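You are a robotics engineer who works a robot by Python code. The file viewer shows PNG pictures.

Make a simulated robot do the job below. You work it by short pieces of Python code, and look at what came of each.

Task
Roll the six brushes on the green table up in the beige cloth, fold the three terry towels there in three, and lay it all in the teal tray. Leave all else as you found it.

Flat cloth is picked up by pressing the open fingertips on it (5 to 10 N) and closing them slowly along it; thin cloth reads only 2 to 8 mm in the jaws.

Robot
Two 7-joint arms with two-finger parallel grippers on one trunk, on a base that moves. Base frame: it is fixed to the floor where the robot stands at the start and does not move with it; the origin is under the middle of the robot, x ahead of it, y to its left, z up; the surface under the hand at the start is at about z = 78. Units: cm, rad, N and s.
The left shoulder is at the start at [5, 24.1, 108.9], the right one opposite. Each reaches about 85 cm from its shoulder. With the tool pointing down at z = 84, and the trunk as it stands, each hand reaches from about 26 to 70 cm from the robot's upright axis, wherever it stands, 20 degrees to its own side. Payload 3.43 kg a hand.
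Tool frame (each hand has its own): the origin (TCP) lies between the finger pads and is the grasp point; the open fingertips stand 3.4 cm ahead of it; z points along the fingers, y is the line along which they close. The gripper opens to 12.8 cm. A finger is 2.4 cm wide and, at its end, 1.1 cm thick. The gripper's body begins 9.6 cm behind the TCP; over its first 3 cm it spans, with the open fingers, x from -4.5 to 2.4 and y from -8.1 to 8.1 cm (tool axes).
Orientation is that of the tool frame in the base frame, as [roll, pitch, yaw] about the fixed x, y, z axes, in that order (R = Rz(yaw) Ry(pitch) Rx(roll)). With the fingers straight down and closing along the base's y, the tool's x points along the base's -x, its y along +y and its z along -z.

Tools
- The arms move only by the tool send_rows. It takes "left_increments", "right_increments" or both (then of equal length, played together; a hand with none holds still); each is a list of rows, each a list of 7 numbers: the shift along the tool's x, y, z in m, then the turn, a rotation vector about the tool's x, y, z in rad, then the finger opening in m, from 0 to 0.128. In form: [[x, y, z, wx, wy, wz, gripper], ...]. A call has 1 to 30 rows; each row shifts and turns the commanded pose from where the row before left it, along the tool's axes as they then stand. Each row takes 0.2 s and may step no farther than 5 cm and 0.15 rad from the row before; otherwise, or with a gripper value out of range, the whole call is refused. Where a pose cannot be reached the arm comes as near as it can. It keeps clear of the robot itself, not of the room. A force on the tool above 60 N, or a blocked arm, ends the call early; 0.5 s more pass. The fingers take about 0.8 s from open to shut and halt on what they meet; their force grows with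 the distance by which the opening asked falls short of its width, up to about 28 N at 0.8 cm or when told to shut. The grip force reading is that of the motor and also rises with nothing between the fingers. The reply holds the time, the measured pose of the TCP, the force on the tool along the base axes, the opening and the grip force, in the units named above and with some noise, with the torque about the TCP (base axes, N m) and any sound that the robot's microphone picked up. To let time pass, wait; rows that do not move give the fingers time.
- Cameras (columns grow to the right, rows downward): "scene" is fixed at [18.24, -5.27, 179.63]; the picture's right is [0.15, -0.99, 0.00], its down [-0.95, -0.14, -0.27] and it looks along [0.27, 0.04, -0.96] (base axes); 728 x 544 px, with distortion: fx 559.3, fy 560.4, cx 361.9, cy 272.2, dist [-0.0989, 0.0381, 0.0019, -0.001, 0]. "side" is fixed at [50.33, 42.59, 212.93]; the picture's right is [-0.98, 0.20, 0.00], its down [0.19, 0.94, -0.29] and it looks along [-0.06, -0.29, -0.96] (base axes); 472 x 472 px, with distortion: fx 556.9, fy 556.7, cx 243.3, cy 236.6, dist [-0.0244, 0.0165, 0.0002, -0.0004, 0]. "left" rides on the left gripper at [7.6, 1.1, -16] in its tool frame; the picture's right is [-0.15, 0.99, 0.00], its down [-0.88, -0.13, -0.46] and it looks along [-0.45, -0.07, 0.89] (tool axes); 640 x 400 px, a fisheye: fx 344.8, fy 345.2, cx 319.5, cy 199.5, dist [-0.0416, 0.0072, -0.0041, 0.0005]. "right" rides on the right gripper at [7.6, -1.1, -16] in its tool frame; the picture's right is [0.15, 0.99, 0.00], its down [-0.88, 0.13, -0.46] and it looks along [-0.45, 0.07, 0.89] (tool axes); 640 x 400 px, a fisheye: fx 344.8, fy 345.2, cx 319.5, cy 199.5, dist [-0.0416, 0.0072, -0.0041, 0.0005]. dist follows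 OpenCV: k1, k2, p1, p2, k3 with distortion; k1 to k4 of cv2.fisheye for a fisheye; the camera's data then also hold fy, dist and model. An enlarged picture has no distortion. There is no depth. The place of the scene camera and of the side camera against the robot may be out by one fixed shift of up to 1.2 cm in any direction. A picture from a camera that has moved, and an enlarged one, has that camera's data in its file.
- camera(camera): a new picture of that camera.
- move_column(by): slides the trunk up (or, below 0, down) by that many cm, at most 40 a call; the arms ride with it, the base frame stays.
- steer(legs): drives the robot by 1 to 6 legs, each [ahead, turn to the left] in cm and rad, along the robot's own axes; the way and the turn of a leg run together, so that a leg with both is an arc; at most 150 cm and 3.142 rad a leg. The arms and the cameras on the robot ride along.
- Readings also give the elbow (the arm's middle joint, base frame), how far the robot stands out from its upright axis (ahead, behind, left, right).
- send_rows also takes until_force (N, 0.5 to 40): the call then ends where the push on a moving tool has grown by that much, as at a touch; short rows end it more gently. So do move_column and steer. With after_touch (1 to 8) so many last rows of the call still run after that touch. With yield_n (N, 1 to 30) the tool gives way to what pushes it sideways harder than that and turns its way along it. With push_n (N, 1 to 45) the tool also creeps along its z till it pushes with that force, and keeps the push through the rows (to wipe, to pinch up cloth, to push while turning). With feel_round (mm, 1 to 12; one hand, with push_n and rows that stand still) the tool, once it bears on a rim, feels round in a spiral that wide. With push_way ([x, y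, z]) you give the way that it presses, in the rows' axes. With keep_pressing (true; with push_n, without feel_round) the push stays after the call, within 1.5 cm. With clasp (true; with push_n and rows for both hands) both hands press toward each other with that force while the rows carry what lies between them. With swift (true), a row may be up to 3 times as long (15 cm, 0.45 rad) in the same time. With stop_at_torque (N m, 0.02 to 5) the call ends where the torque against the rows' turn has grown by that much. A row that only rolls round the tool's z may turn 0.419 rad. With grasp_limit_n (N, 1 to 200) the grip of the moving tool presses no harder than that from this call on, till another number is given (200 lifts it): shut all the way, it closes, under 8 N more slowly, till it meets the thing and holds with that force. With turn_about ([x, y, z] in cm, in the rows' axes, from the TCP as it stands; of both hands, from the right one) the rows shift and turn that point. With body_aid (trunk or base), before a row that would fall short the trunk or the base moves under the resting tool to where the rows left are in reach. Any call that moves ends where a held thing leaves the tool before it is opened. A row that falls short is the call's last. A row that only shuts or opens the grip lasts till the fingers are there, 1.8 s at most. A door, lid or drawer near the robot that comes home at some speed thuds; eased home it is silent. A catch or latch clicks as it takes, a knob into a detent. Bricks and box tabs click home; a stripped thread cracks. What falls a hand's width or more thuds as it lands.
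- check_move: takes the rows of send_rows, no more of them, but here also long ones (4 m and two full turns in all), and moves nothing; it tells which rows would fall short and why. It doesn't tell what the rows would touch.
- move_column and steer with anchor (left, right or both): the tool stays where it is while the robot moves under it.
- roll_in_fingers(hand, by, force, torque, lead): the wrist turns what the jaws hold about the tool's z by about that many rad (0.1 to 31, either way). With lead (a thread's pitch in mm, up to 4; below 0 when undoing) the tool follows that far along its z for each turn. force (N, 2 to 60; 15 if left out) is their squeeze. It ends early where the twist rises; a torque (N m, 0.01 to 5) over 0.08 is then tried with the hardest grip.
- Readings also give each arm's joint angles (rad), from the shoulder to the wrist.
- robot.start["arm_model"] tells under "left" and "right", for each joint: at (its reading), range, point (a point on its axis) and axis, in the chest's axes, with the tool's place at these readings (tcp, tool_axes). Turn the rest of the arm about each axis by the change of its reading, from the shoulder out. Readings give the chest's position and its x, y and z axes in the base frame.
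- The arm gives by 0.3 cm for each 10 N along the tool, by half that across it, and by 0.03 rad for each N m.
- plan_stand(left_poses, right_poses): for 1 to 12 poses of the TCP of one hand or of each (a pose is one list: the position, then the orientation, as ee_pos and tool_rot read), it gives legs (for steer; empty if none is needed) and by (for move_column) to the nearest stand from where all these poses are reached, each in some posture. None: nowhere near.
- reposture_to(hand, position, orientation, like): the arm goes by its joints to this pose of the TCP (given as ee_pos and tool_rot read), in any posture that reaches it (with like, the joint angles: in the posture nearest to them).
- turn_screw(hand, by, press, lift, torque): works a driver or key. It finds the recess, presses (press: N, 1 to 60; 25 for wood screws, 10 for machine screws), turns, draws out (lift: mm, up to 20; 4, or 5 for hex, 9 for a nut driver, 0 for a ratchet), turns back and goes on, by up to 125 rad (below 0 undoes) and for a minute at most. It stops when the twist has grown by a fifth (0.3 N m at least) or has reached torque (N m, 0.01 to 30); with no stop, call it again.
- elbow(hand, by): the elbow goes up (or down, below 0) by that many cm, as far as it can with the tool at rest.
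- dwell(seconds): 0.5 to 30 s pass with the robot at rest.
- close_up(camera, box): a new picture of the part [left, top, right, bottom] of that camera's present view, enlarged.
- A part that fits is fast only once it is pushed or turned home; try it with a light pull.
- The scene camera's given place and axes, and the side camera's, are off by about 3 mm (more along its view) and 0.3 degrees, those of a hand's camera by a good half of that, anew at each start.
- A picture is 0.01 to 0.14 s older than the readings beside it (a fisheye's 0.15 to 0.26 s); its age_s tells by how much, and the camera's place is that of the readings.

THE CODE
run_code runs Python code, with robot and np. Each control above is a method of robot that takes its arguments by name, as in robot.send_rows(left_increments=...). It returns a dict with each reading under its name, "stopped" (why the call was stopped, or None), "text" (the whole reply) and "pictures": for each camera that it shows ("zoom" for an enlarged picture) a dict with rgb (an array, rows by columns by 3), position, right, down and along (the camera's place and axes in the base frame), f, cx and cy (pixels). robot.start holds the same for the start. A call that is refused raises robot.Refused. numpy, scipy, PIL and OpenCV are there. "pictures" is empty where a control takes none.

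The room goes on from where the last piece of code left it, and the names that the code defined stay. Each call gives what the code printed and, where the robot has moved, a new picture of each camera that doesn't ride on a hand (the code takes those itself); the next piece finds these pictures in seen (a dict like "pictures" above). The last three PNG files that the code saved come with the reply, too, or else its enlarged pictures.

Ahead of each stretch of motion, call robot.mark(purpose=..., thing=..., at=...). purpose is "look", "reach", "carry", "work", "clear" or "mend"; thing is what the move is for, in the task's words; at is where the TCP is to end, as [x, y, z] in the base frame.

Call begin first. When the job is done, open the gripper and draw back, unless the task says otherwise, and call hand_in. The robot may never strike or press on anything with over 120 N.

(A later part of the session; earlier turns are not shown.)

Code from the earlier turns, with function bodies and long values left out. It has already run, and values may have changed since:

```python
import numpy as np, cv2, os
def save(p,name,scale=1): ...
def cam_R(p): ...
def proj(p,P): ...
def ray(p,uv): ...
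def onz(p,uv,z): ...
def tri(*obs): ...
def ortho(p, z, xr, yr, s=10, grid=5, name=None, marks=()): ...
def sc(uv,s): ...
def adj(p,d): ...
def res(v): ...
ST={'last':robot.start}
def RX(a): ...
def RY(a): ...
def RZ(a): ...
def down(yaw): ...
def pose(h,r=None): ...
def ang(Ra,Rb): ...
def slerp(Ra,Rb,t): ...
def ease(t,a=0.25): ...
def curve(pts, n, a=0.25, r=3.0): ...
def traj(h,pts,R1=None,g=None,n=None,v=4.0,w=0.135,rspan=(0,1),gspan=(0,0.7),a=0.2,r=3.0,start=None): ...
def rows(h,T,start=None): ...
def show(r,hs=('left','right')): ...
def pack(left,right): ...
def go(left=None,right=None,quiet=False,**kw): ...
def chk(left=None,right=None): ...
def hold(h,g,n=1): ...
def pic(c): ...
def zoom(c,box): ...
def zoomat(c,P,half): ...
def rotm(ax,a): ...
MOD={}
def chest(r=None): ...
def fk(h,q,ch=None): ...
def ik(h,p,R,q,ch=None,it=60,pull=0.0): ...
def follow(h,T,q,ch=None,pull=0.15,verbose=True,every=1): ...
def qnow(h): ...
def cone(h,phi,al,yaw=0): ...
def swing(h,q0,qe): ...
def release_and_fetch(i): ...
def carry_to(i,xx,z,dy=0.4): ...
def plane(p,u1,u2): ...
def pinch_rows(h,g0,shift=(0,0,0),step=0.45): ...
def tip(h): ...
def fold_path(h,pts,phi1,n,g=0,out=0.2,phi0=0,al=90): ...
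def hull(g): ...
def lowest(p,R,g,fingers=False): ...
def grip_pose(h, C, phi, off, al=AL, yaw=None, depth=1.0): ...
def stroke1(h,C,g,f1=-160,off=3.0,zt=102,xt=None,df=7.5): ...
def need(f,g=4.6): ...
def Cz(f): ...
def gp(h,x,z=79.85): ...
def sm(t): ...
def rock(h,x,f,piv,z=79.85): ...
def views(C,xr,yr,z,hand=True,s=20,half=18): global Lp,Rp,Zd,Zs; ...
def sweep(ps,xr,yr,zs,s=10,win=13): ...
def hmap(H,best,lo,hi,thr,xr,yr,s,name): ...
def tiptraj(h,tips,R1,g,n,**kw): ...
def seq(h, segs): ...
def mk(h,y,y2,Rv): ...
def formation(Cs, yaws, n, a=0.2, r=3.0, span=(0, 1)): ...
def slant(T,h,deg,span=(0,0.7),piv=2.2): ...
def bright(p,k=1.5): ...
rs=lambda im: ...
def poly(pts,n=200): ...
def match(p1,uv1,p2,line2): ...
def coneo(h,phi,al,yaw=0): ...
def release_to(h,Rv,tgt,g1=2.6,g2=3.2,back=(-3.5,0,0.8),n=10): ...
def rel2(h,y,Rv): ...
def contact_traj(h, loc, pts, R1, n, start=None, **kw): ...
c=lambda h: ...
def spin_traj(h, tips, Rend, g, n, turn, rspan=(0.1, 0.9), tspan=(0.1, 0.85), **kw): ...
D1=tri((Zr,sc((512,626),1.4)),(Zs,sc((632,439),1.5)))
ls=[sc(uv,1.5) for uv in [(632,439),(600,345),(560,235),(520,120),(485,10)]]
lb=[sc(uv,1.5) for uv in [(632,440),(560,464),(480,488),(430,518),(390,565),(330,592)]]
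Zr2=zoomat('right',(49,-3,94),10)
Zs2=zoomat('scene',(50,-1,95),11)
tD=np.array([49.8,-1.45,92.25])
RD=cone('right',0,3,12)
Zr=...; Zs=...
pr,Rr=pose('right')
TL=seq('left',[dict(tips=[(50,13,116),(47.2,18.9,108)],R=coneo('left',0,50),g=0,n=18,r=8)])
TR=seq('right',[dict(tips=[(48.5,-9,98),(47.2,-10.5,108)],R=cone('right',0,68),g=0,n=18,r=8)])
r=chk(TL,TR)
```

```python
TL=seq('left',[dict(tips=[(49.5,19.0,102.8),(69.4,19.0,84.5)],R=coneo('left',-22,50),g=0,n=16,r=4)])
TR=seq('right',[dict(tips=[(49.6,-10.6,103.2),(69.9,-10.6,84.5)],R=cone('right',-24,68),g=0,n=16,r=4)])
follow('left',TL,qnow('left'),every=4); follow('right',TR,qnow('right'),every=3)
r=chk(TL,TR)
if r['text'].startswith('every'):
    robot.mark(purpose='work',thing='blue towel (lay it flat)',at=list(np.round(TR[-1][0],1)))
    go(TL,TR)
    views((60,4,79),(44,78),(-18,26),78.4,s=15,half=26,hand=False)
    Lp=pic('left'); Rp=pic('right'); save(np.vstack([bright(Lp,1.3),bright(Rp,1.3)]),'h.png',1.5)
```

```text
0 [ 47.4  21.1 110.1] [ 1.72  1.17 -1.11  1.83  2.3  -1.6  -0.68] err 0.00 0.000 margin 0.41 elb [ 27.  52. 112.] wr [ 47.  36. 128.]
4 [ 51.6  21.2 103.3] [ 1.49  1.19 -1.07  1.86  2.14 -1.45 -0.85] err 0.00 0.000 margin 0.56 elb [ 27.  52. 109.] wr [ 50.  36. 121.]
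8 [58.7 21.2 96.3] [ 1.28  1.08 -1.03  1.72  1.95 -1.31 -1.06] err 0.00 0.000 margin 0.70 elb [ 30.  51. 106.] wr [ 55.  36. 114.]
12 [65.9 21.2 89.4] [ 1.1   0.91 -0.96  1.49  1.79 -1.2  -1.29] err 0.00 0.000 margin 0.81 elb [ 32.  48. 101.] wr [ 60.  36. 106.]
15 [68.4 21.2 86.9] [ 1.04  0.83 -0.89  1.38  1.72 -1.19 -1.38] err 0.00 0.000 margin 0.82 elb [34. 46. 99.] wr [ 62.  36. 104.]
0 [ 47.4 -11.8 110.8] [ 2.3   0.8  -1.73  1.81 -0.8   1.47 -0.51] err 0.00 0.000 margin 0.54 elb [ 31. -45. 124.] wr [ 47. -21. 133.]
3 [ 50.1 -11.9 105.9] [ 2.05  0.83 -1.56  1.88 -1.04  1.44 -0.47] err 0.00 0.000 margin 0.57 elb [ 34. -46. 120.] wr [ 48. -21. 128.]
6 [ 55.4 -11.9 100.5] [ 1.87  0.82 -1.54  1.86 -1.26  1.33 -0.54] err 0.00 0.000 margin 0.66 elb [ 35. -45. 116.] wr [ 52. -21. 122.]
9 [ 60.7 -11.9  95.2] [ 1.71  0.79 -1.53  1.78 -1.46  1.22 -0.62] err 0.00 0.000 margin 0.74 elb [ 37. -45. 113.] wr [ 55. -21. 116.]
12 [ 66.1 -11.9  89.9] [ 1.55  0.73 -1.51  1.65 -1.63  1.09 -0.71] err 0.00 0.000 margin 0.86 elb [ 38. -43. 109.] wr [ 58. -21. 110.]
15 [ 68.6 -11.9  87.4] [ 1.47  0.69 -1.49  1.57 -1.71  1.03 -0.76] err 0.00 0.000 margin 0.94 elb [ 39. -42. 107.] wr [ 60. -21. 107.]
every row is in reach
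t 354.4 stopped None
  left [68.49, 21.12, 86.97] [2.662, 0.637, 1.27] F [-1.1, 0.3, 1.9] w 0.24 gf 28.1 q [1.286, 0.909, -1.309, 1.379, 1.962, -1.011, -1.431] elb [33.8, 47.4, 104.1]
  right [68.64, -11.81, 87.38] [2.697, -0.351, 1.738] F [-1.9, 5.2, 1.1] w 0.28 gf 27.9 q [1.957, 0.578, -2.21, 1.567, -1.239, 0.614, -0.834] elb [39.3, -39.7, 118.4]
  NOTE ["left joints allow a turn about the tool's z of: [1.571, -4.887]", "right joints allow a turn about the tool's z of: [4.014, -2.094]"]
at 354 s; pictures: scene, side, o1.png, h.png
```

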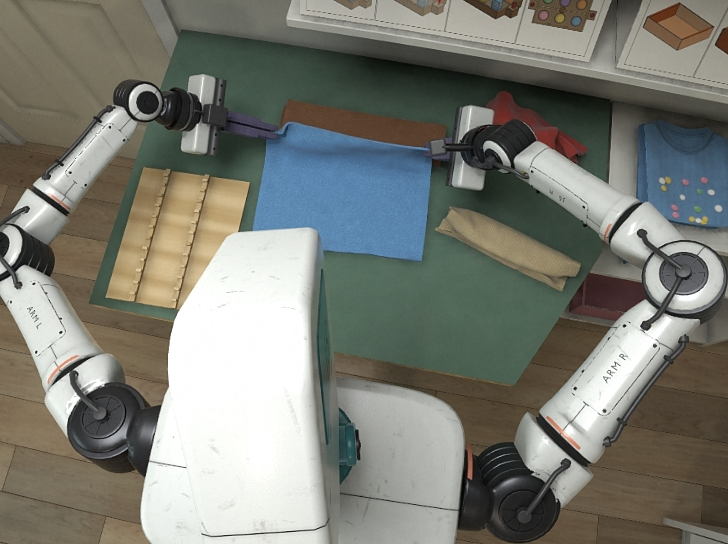

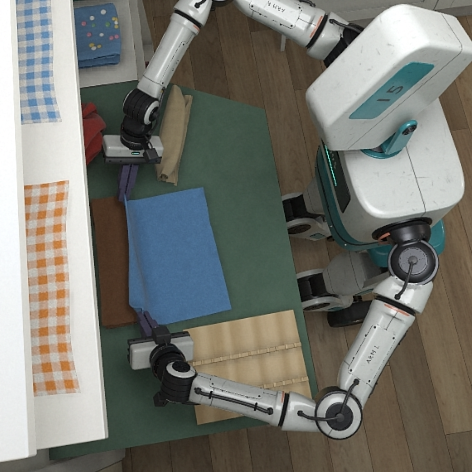

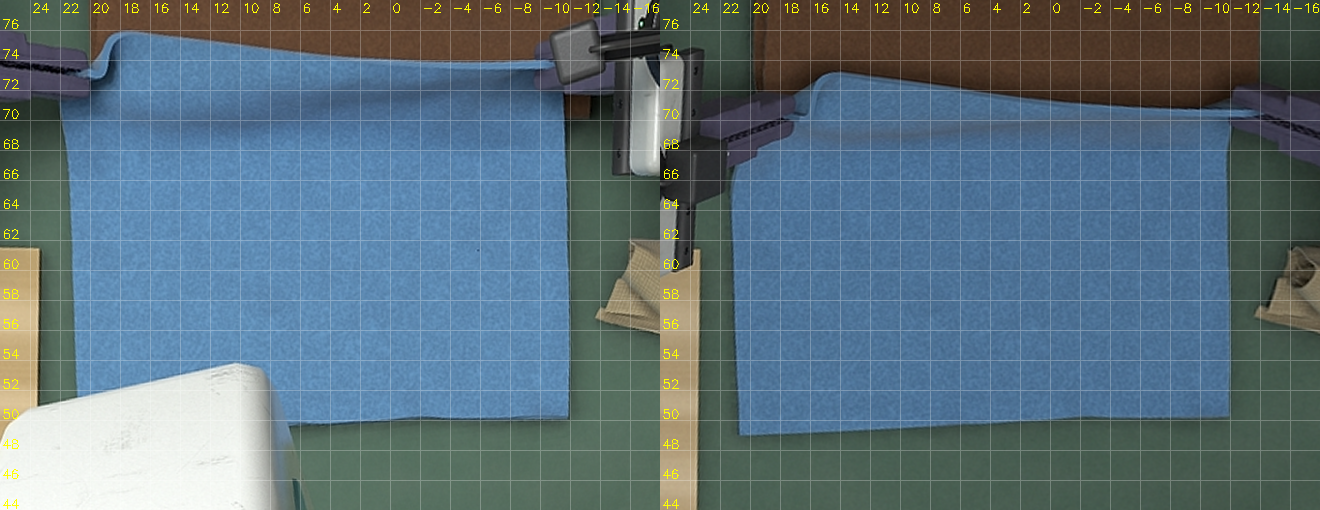

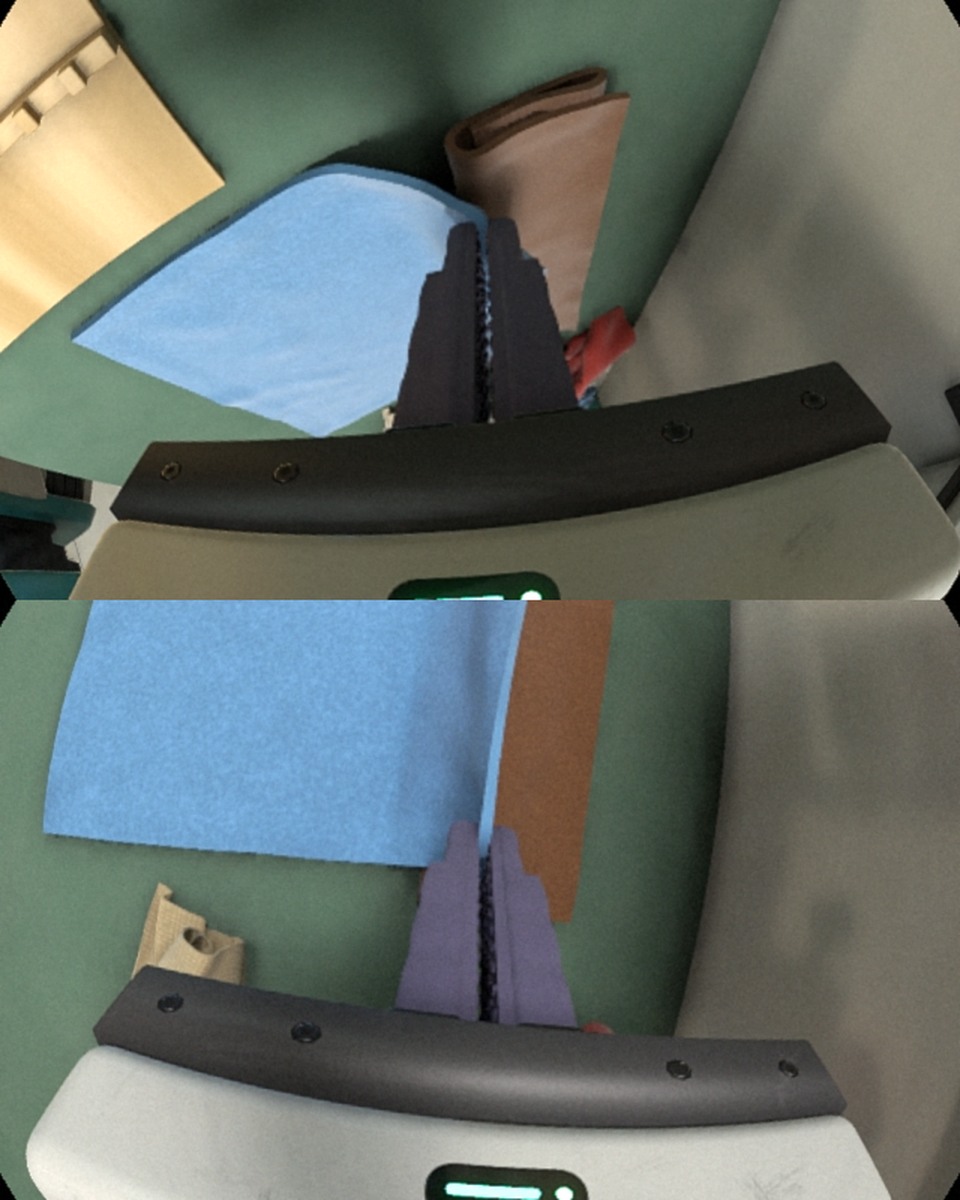

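```python
TL=seq('left',[dict(tips=[(67.1,19.1,85.2),(63.6,19.1,83.4),(61.4,19.1,80.3)],R=coneo('left',-32,50),g=0,n=10,r=2.5)])
TR=seq('right',[dict(tips=[(68.1,-10.6,84.9),(65.2,-10.6,83.2),(63.2,-10.6,80.1)],R=cone('right',-32,68),g=0,n=10,r=2.5)])
r=chk(TL,TR)
if r['text'].startswith('every'):
    robot.mark(purpose='work',thing='blue towel (first third)',at=list(np.round(TR[-1][0],1)))
    go(TL,TR)
    views((60,4,79),(44,74),(-18,26),78.9,s=15,half=26,hand=False)
    Lp=pic('left'); Rp=pic('right'); save(np.vstack([bright(Lp,1.3),bright(Rp,1.3)]),'h.png',1.5)
```

```text
every row is in reach
t 357.0 stopped None
  left [59.98, 21.23, 82.49] [2.454, 0.576, 1.15] F [-1.1, 0.2, 2.7] w 0.24 gf 28.3 q [1.079, 1.206, -1.342, 1.841, 1.834, -0.621, -1.431] elb [25.5, 52.4, 103.5]
  right [61.57, -11.89, 82.74] [2.545, -0.323, 1.784] F [-2.7, 4.0, 0.4] w 0.28 gf 27.7 q [1.819, 0.777, -2.147, 1.974, -2.105, 0.6, -0.169] elb [36.8, -44.7, 113.9]
  NOTE ["left joints allow a turn about the tool's z of: [1.571, -5.061]", "right joints allow a turn about the tool's z of: [3.491, -3.316]"]
at 357 s; pictures: scene, side, o1.png, h.png
```

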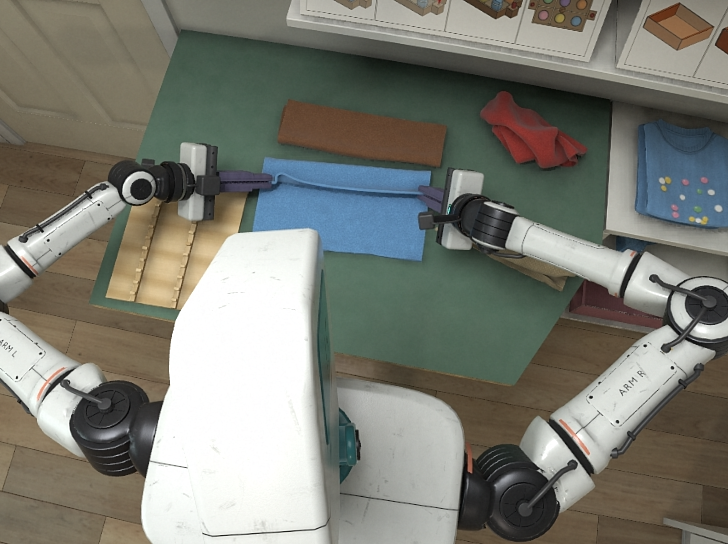

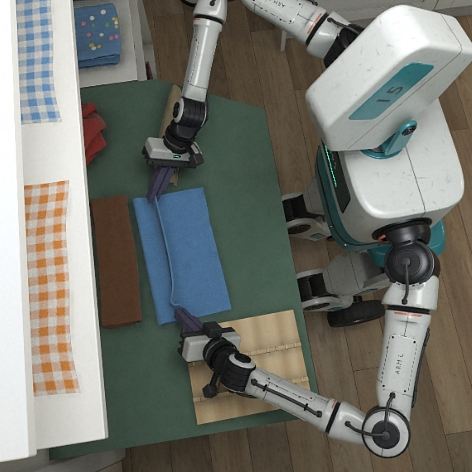

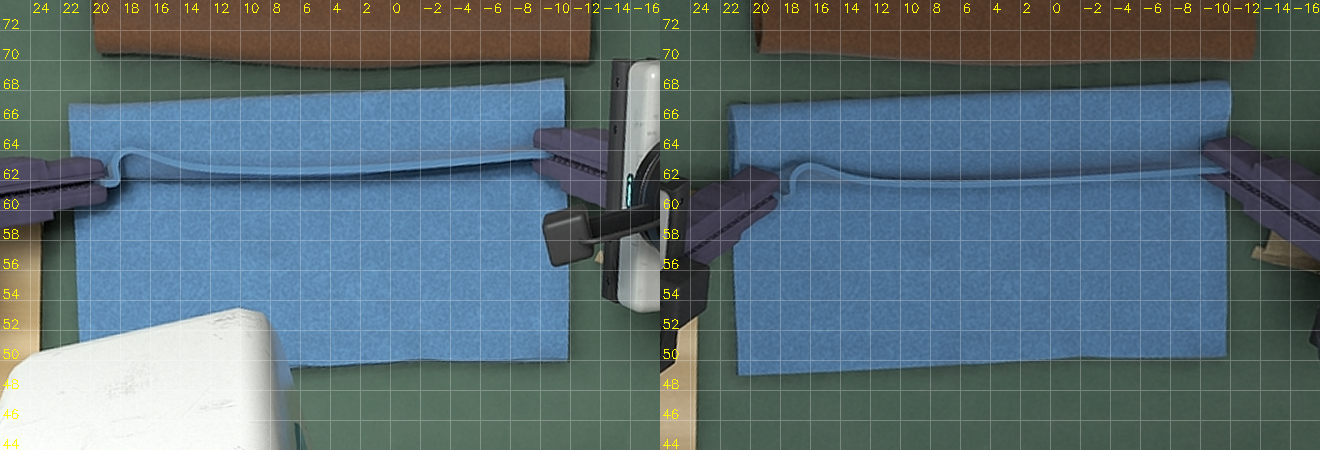

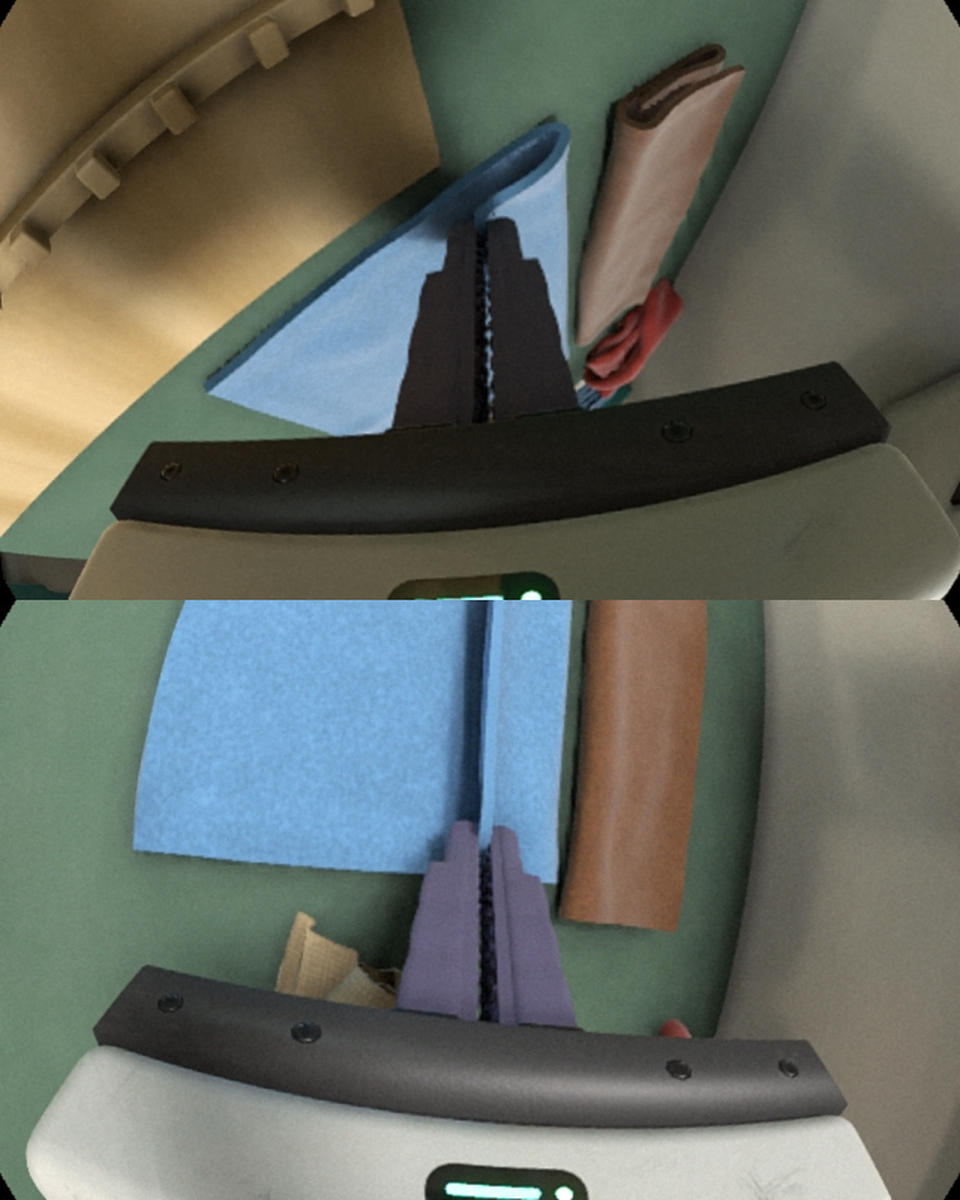

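```python
robot.mark(purpose='reach',thing='blue towel (near corners)',at=[51.5,-10.3,82])
TL=release_to('left',down(-90),(50.35,19.1,80.6),back=(-4.5,0,0.8)); TR=release_to('right',down(-90),(51.55,-10.3,80.6),back=(-4.5,0,0.8))
r=chk(TL,TR)
if r['text'].startswith('every'):
    go(TL,TR)
    views((58,4,79),(44,74),(-18,26),78.6,s=15,half=26,hand=True)
```

```text
every row is in reach
t 360.2 stopped None
  left [50.36, 19.15, 83.97] [3.136, 0.002, 1.574] F [0.3, 0.8, 1.5] w 3.15 gf 0.0 q [1.482, 0.836, -1.52, 1.988, 1.506, -1.576, -0.417] elb [36.1, 45.8, 107.4]
  right [51.49, -10.24, 83.97] [3.138, 0.002, 1.569] F [-0.4, 1.0, 0.9] w 3.18 gf 0.0 q [1.953, 0.447, -2.089, 1.847, -1.312, 1.161, -0.312] elb [41.0, -35.9, 119.1]
  NOTE ["left joints allow a turn about the tool's z of: [2.443, -3.316]", "right joints allow a turn about the tool's z of: [3.491, -2.618]"]
at 360 s; pictures: scene, side, o1.png
```

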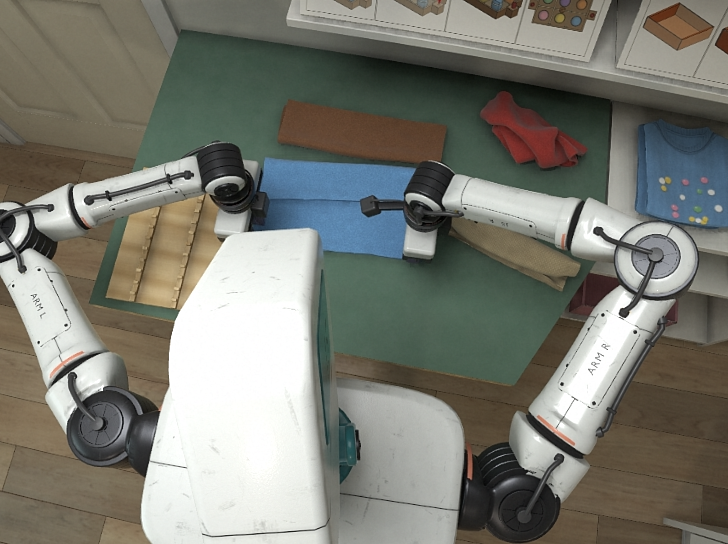

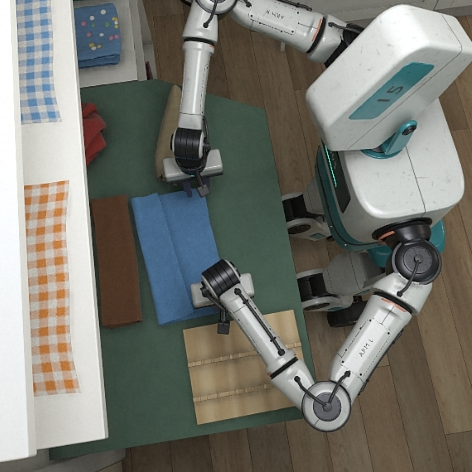

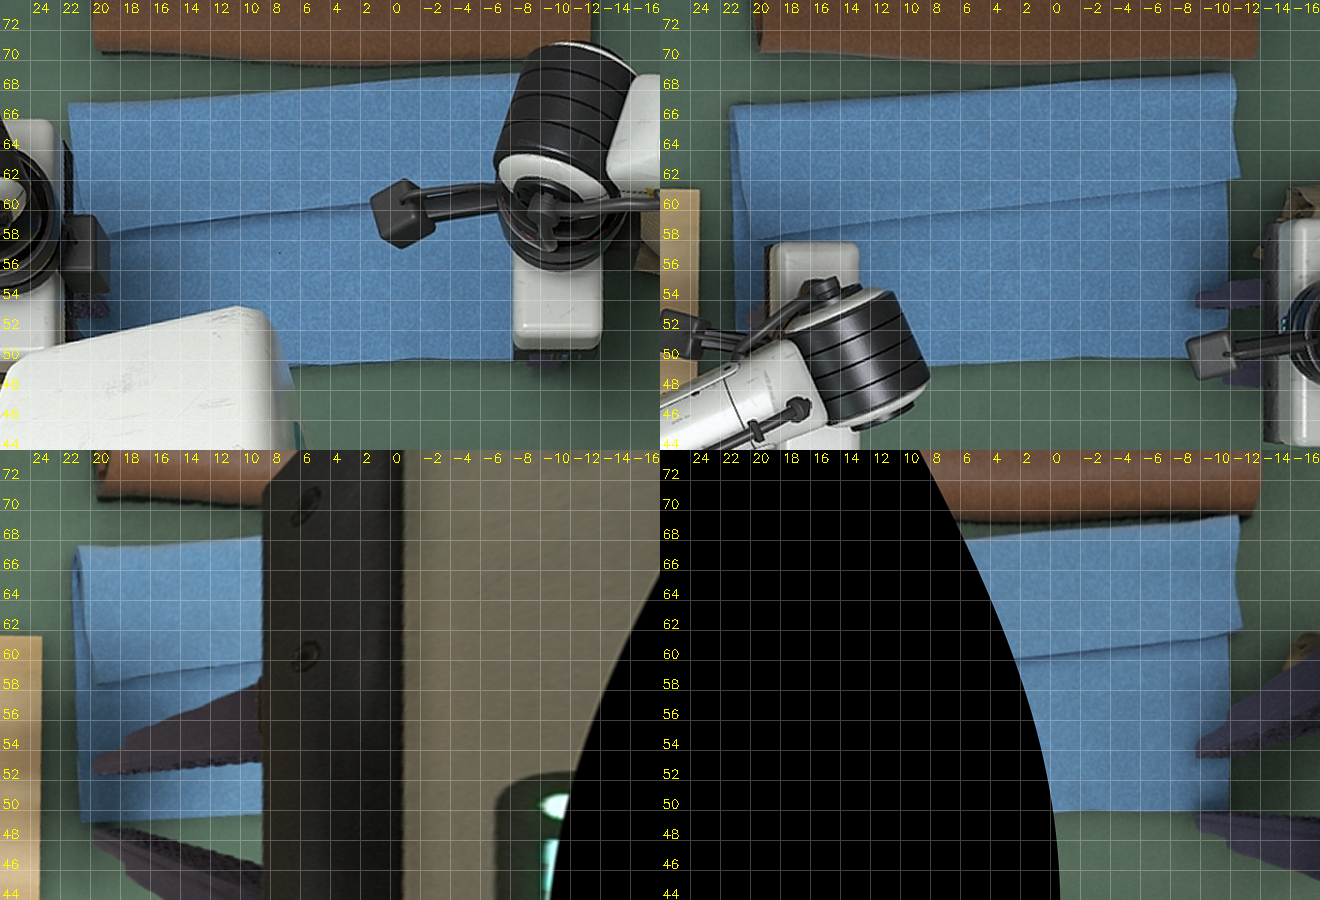

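```python
robot.mark(purpose='mend',thing='blue towel (square the first flap)',at=[63.1,-10.9,82.3])
TL=traj('left',[(58.8,18.3,84.2),(59.3,18.2,82.45)],down(-90),3.2,n=7,r=1.5); TR=traj('right',[(62.6,-10.8,84.2),(63.1,-10.9,82.45)],down(-90),3.2,n=7,r=1.5)
r=chk(TL,TR)
if r['text'].startswith('every'):
    go(TL,TR,quiet=True)
    go(hold('left',3.2,3),hold('right',3.2,3),push_n=6)
    go(pinch_rows('left',3.2,(1.35,0,0),step=0.5),pinch_rows('right',3.2,(1.35,0,0),step=0.5))
    Lp=pic('left'); Rp=pic('right'); save(np.vstack([bright(Lp,1.3),bright(Rp,1.3)]),'h.png',1.5)
```

```text
every row is in reach
t 362.9 stopped None
  left [59.28, 18.21, 82.06] [3.142, 0.004, 1.573] F [0.0, 1.1, 3.7] w 3.15 gf 0.0 q [1.471, 0.644, -1.545, 1.574, 1.494, -1.534, -0.639] elb [39.8, 41.1, 106.8]
  right [63.09, -10.91, 82.16] [-3.14, 0.002, 1.569] F [-2.4, 1.5, 2.7] w 3.18 gf 0.0 q [1.791, 0.304, -2.059, 1.293, -1.236, 1.239, -0.688] elb [43.5, -31.7, 115.0]
  NOTE ["left joints allow a turn about the tool's z of: [2.269, -3.665]", "right joints allow a turn about the tool's z of: [3.84, -2.269]"]
t 364.4 stopped None
  left [60.51, 18.16, 82.05] [-3.14, 0.002, 1.567] F [-2.6, -0.7, 4.0] w 0.45 gf 7.6 q [1.471, 0.614, -1.541, 1.51, 1.494, -1.538, -0.679] elb [40.3, 40.3, 106.8]
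  right [64.42, -10.89, 82.14] [-3.14, 0.0, 1.569] F [-2.5, 2.0, 2.1] w 0.42 gf 28.2 q [1.77, 0.278, -2.049, 1.211, -1.225, 1.257, -0.737] elb [43.8, -30.9, 114.4]
  NOTE ["left joints allow a turn about the tool's z of: [2.269, -3.665]", "right joints allow a turn about the tool's z of: [3.84, -2.269]"]
at 364 s; pictures: scene, side, h.png
```

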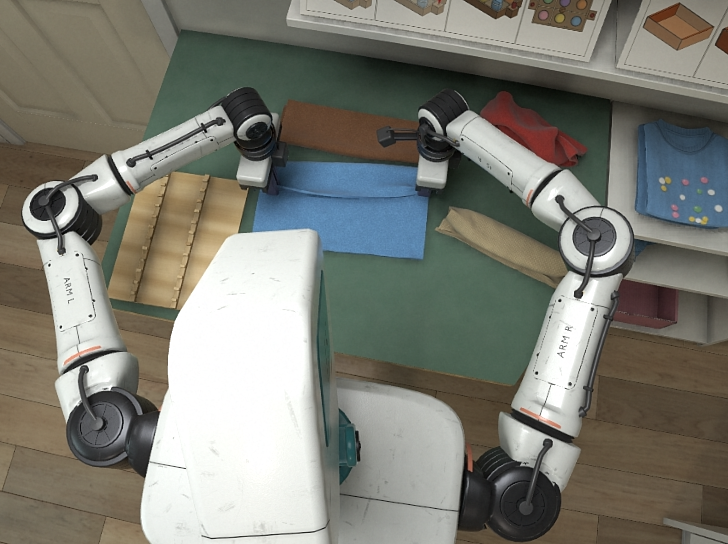

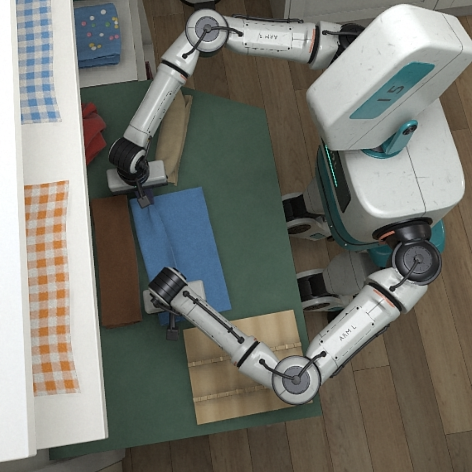

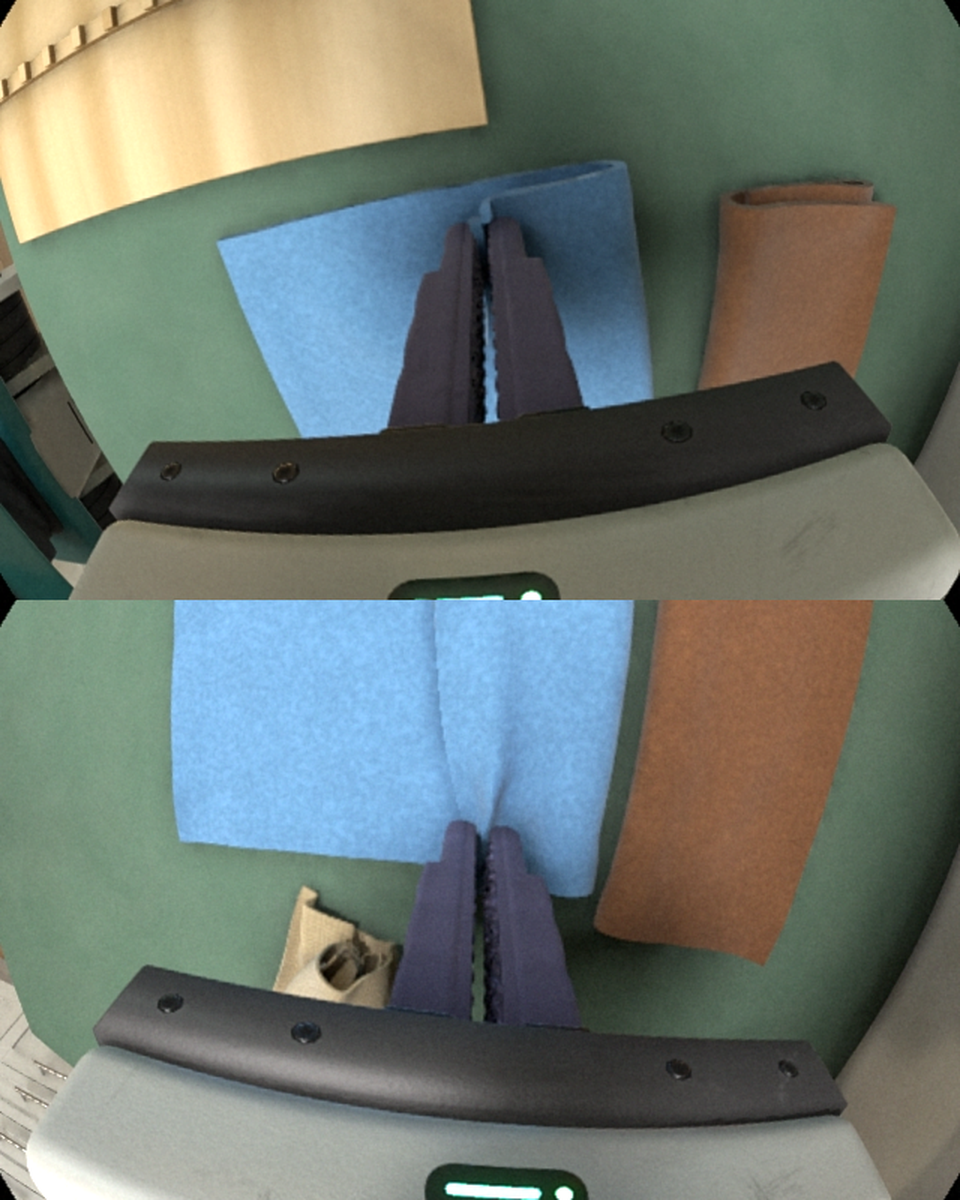

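```python
def resq(h,d,tgt):
    p,R=pose(h); d=np.array(d); e=p+d
    T=traj(h,[p+(0,0,1.6),e+(0,0,1.6),e+(0,0,0.05)],None,0,n=6,r=0.8)
    for g in (1.4,2.4,3.4,4.2): T.append((e+(-(g-0.4)/2,0,0.05),R,g))
    T+=traj(h,[T[-1][0]+(0,0,2.6),np.array(tgt)+(0.5,0,0.8),tgt],None,3.2,n=8,start=T[-1],r=1.5,gspan=(0.4,0.9))
    return T
TL=resq('left',(1.1,1.2,0),(50.35,19.1,83.8)); TR=resq('right',(-1.6,0.7,0),(51.55,-10.3,83.8))
r=chk(TL,TR)
if r['text'].startswith('every'):
    go(TL,TR)
    views((58,4,79),(44,74),(-18,26),78.6,s=15,half=26,hand=True)
```

```text
every row is in reach
t 368.4 stopped None
  left [50.5, 19.13, 83.61] [-3.138, 0.003, 1.569] F [1.0, 0.6, 1.1] w 3.22 gf 0.1 q [1.477, 0.831, -1.524, 1.974, 1.508, -1.573, -0.433] elb [36.2, 45.7, 107.2]
  right [51.64, -10.34, 83.79] [-3.14, -0.004, 1.569] F [-0.6, 2.3, 2.6] w 3.33 gf 0.1 q [1.946, 0.452, -2.087, 1.838, -1.311, 1.161, -0.325] elb [41.0, -36.1, 118.8]
  NOTE ["left joints allow a turn about the tool's z of: [2.443, -3.316]", "right joints allow a turn about the tool's z of: [3.491, -2.618]"]
at 368 s; pictures: scene, side, o1.png
```

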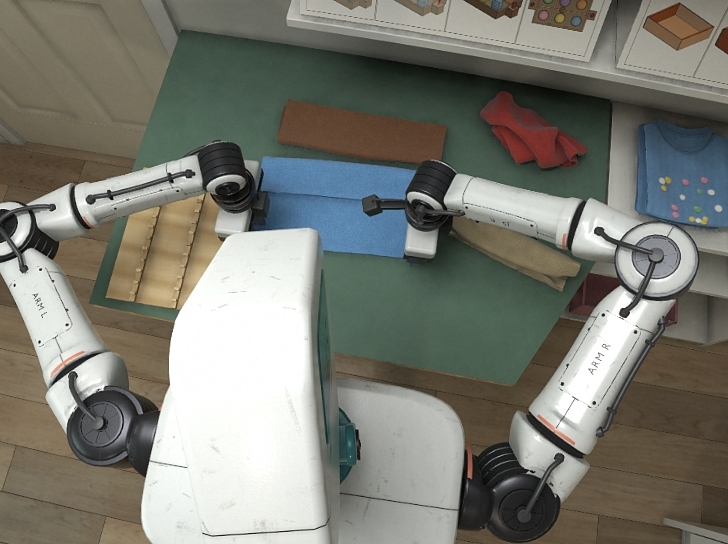

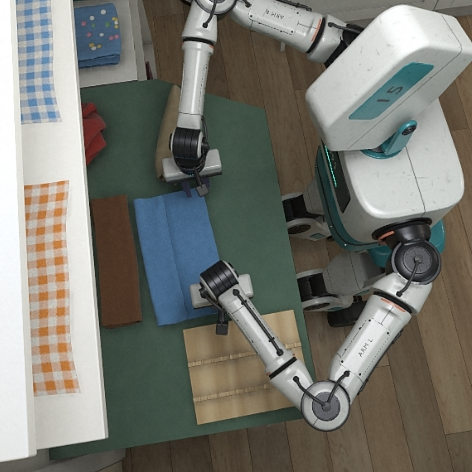

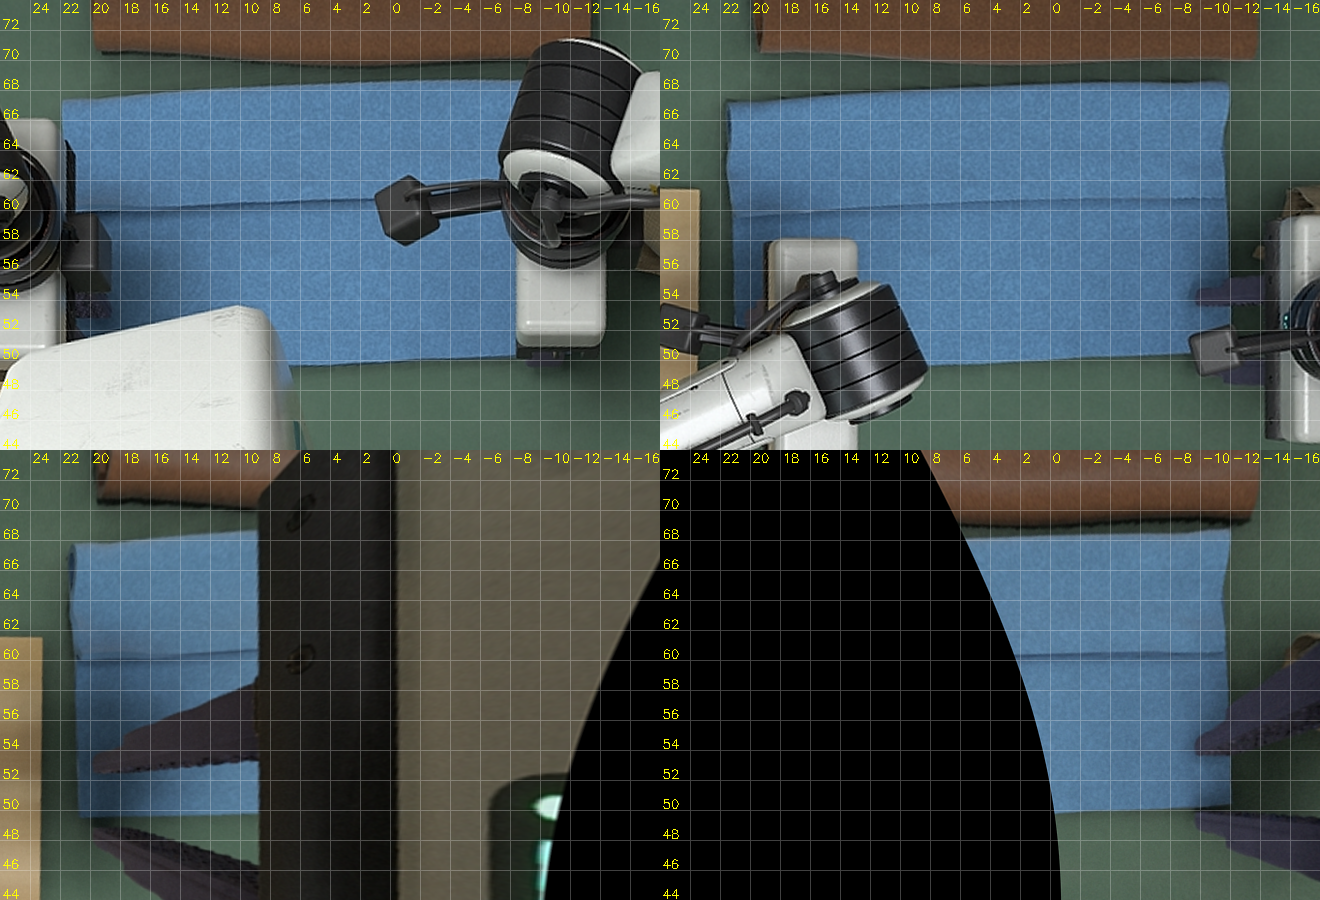

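```python
robot.mark(purpose='reach',thing='blue towel (near corners)',at=[51.8,-10.3,81.8])
TL=traj('left',[(50.55,19.15,82.0)],down(-90),3.2,n=3); TR=traj('right',[(51.8,-10.35,82.0)],down(-90),3.2,n=3)
go(TL,TR,quiet=True)
go(hold('left',3.2,3),hold('right',3.2,3),push_n=7,quiet=True)
r=go(pinch_rows('left',3.2,(1.2,0,0),step=0.5),pinch_rows('right',3.2,(1.2,0,0),step=0.5),push_n=7)
ok=0.2<r['left_gripper_width']<0.8 and 0.2<r['right_gripper_width']<0.8
P=lambda y,dx,dy:[(52.5+dx,y,81.6),(55.3+dx,y,84.3),(59.2+dx,y+dy/2,85.1),(62.8+dx,y+dy,83.4),(64.5+dx,y+dy,79.9)]
TL=seq('left',[dict(tips=P(19.15,0,0.6),R=coneo('left',-6,90),g=0,n=13,r=2,rspan=(0.3,1))])
TR=seq('right',[dict(tips=P(-10.35,1.2,0.4),R=cone('right',-6,90),g=0,n=13,r=2,rspan=(0.3,1))])
follow('right',TR,qnow('right'),every=3)
r=chk(TL,TR)
if ok and r['text'].startswith('every'):
    robot.mark(purpose='work',thing='blue towel (second third)',at=list(np.round(TR[-1][0],1)))
    go(TL,TR)
    views((62,4,79),(52,76),(-18,26),79.2,s=15,half=26,hand=True)
Lp=pic('left'); Rp=pic('right');save(np.vstack([bright(Lp,1.3),bright(Rp,1.3)]),'h.png',1.5)
```

```text
t 372.7 stopped None
  left [51.6, 19.15, 81.74] [-3.142, 0.003, 1.567] F [-2.5, -0.2, 6.2] w 0.42 gf 28.1 q [1.44, 0.81, -1.538, 1.92, 1.468, -1.541, -0.466] elb [36.6, 45.2, 106.3]
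  right [52.86, -10.3, 81.71] [-3.136, 0.003, 1.574] F [-4.8, 0.8, 7.8] w 0.42 gf 28.0 q [1.89, 0.424, -2.101, 1.772, -1.335, 1.145, -0.36] elb [41.8, -35.3, 117.4]
  NOTE ["left joints allow a turn about the tool's z of: [2.443, -3.491]", "right joints allow a turn about the tool's z of: [3.491, -2.618]"]
0 [ 52.9 -10.3  82. ] [ 1.76  0.48 -1.93  1.77 -1.45  1.28 -0.34] err 0.00 0.000 margin 0.64 elb [ 42. -37. 114.] wr [ 53. -10. 106.]
3 [ 54.8 -10.3  86.1] [ 1.73  0.49 -1.76  1.7  -1.44  1.44 -0.39] err 0.00 0.000 margin 0.56 elb [ 42. -37. 113.] wr [ 55. -10. 110.]
6 [ 59.5 -10.2  88.2] [ 1.75  0.43 -1.75  1.52 -1.43  1.46 -0.51] err 0.00 0.000 margin 0.54 elb [ 42. -35. 114.] wr [ 59. -10. 112.]
9 [ 64. -10.  86.] [ 1.68  0.36 -1.74  1.34 -1.5   1.42 -0.6 ] err 0.00 0.000 margin 0.58 elb [ 43. -33. 112.] wr [ 62. -10. 110.]
12 [ 65.3 -10.   83.3] [ 1.61  0.35 -1.72  1.29 -1.58  1.39 -0.62] err 0.00 0.000 margin 0.62 elb [ 44. -33. 110.] wr [ 63. -10. 107.]
every row is in reach
t 375.7 stopped None
  left [64.31, 19.75, 83.07] [3.039, -0.005, 1.578] F [0.2, -0.9, 1.6] w 0.42 gf 27.9 q [1.475, 0.62, -1.515, 1.454, 1.412, -1.496, -0.726] elb [40.2, 40.5, 107.0]
  right [65.46, -10.0, 83.16] [3.033, 0.007, 1.566] F [-0.8, 3.2, 4.0] w 0.42 gf 27.8 q [1.805, 0.283, -2.054, 1.293, -1.319, 1.187, -0.634] elb [43.6, -31.1, 115.5]
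  NOTE ["left joints allow a turn about the tool's z of: [2.269, -3.665]", "right joints allow a turn about the tool's z of: [3.84, -2.269]"]
at 376 s; pictures: scene, side, o1.png, h.png
```

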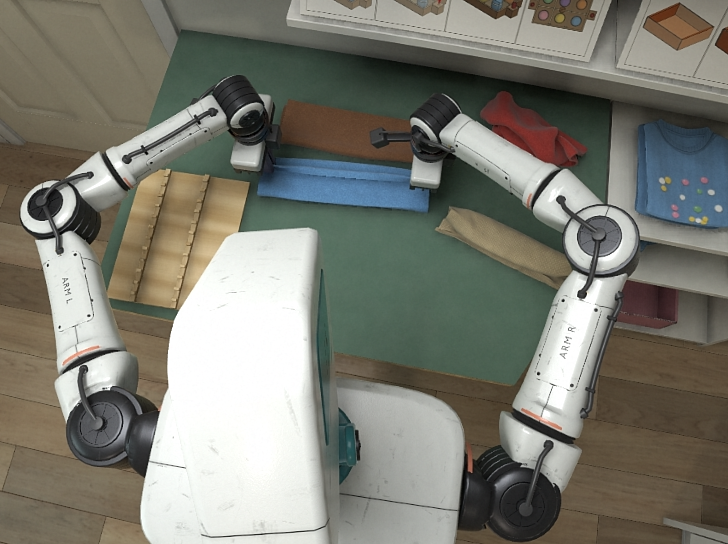

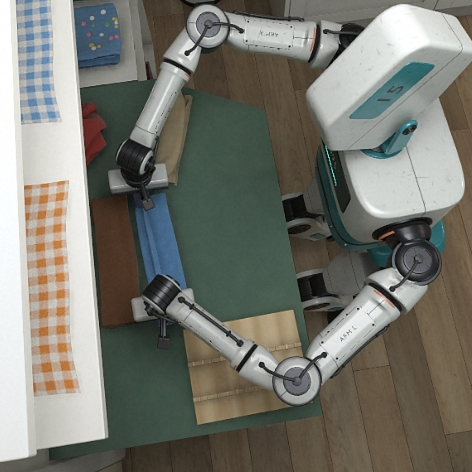

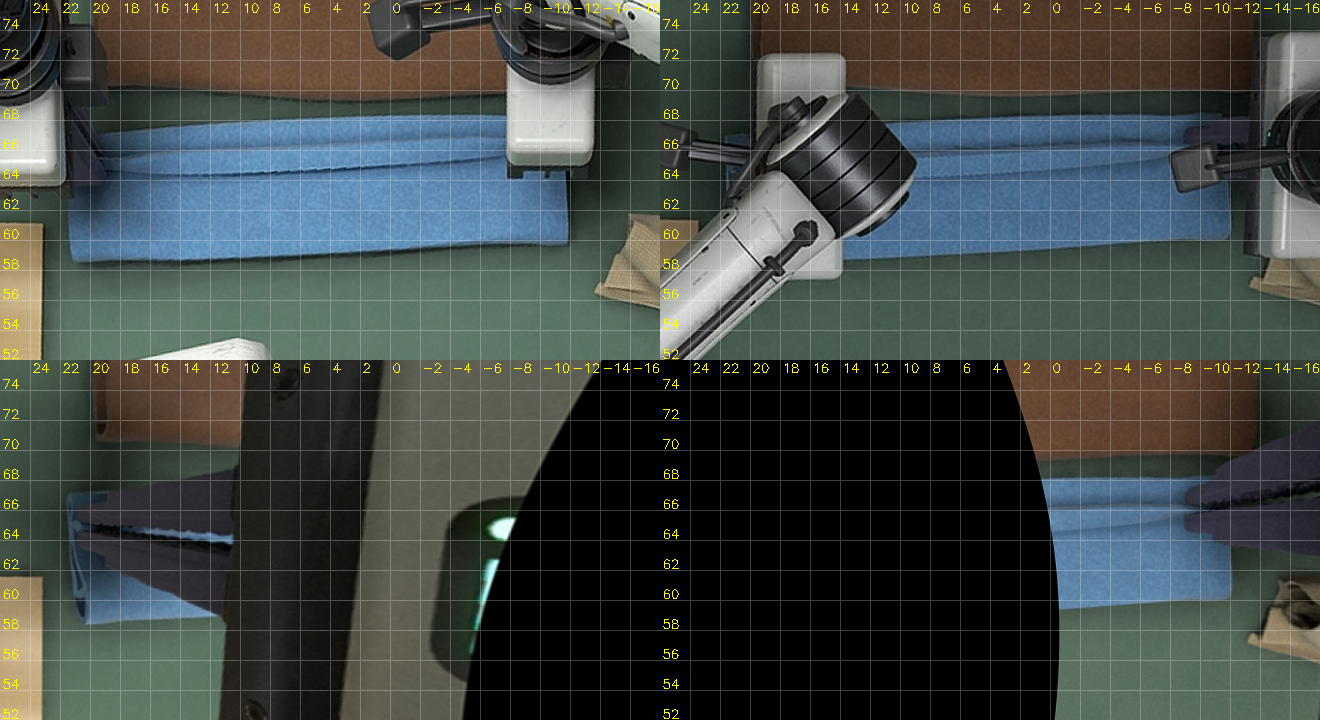

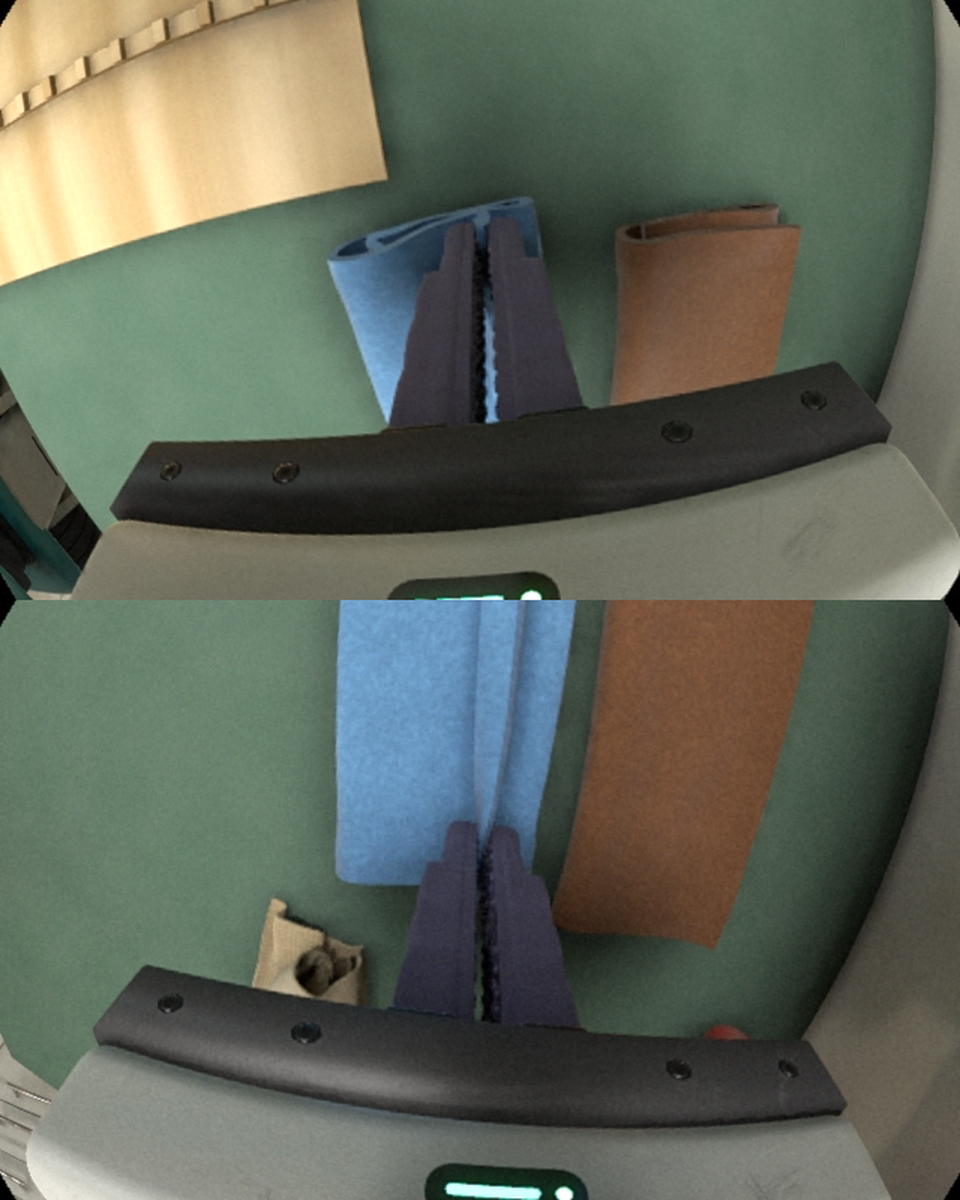

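```python
print(MOD['left']['lim'].round(2).tolist())
for al,yaw in [(5,15),(20,15),(35,15),(20,35),(20,-10)]:
    Rw=cone('left',0,al,yaw)
    T=spin_traj('left',[(60,20,88),(48,20,94)],Rw,4,30,-180,rspan=(0,1),tspan=(0,1),r=6,a=0.05)
    q,w=follow('left',T,qnow('left'),verbose=False)
    T2=traj('left',[np.array([51,6,93])-3.4*Rw[:,2]],Rw,4,n=6,start=T[-1])
    q2,w2=follow('left',T2,q,verbose=False)
    print(al,yaw,q.round(2),round(w,2),q2.round(2),round(w2,2))
    print('   ',robot.check_move(**pack(T,None))['text'][:300])
```

```text
[[-1.15, 2.97], [-0.4, 2.57], [-2.57, 2.57], [0.03, 2.51], [-2.86, 2.86], [-2.01, 2.01], [-3.0, 3.0]]
5 15 [-0.14  0.71  0.35  1.97  2.17 -1.35  1.99] 0.0 [ 0.08  0.62 -0.11  2.09  1.86 -1.02  2.15] 0.0
    every row is in reach
20 15 [ 0.75  1.65 -1.    2.06  2.82 -0.83  1.55] 0.0 [ 0.73  1.18 -0.88  2.17  2.05 -0.6   2.31] 0.0
    every row is in reach
35 15 [ 0.93  1.59 -0.94  2.13  2.36 -0.93  2.1 ] 0.0 [ 1.15  1.13 -1.13  2.19  1.81 -0.81  2.73] 0.0
    every row is in reach
20 35 [ 1.59  1.85 -1.85  2.38  2.48 -0.44  1.93] 0.0 [ 0.05  0.26  0.02  2.48  1.04 -1.38  2.76] 0.0
    every row is in reach
20 -10 [ 0.54  1.06 -0.37  1.66  2.35 -1.58  1.83] 0.0 [ 0.7   0.75 -0.56  1.73  2.1  -1.37  2.05] 0.0
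    every row is in reach
at 376 s; pictures: scene, side
```

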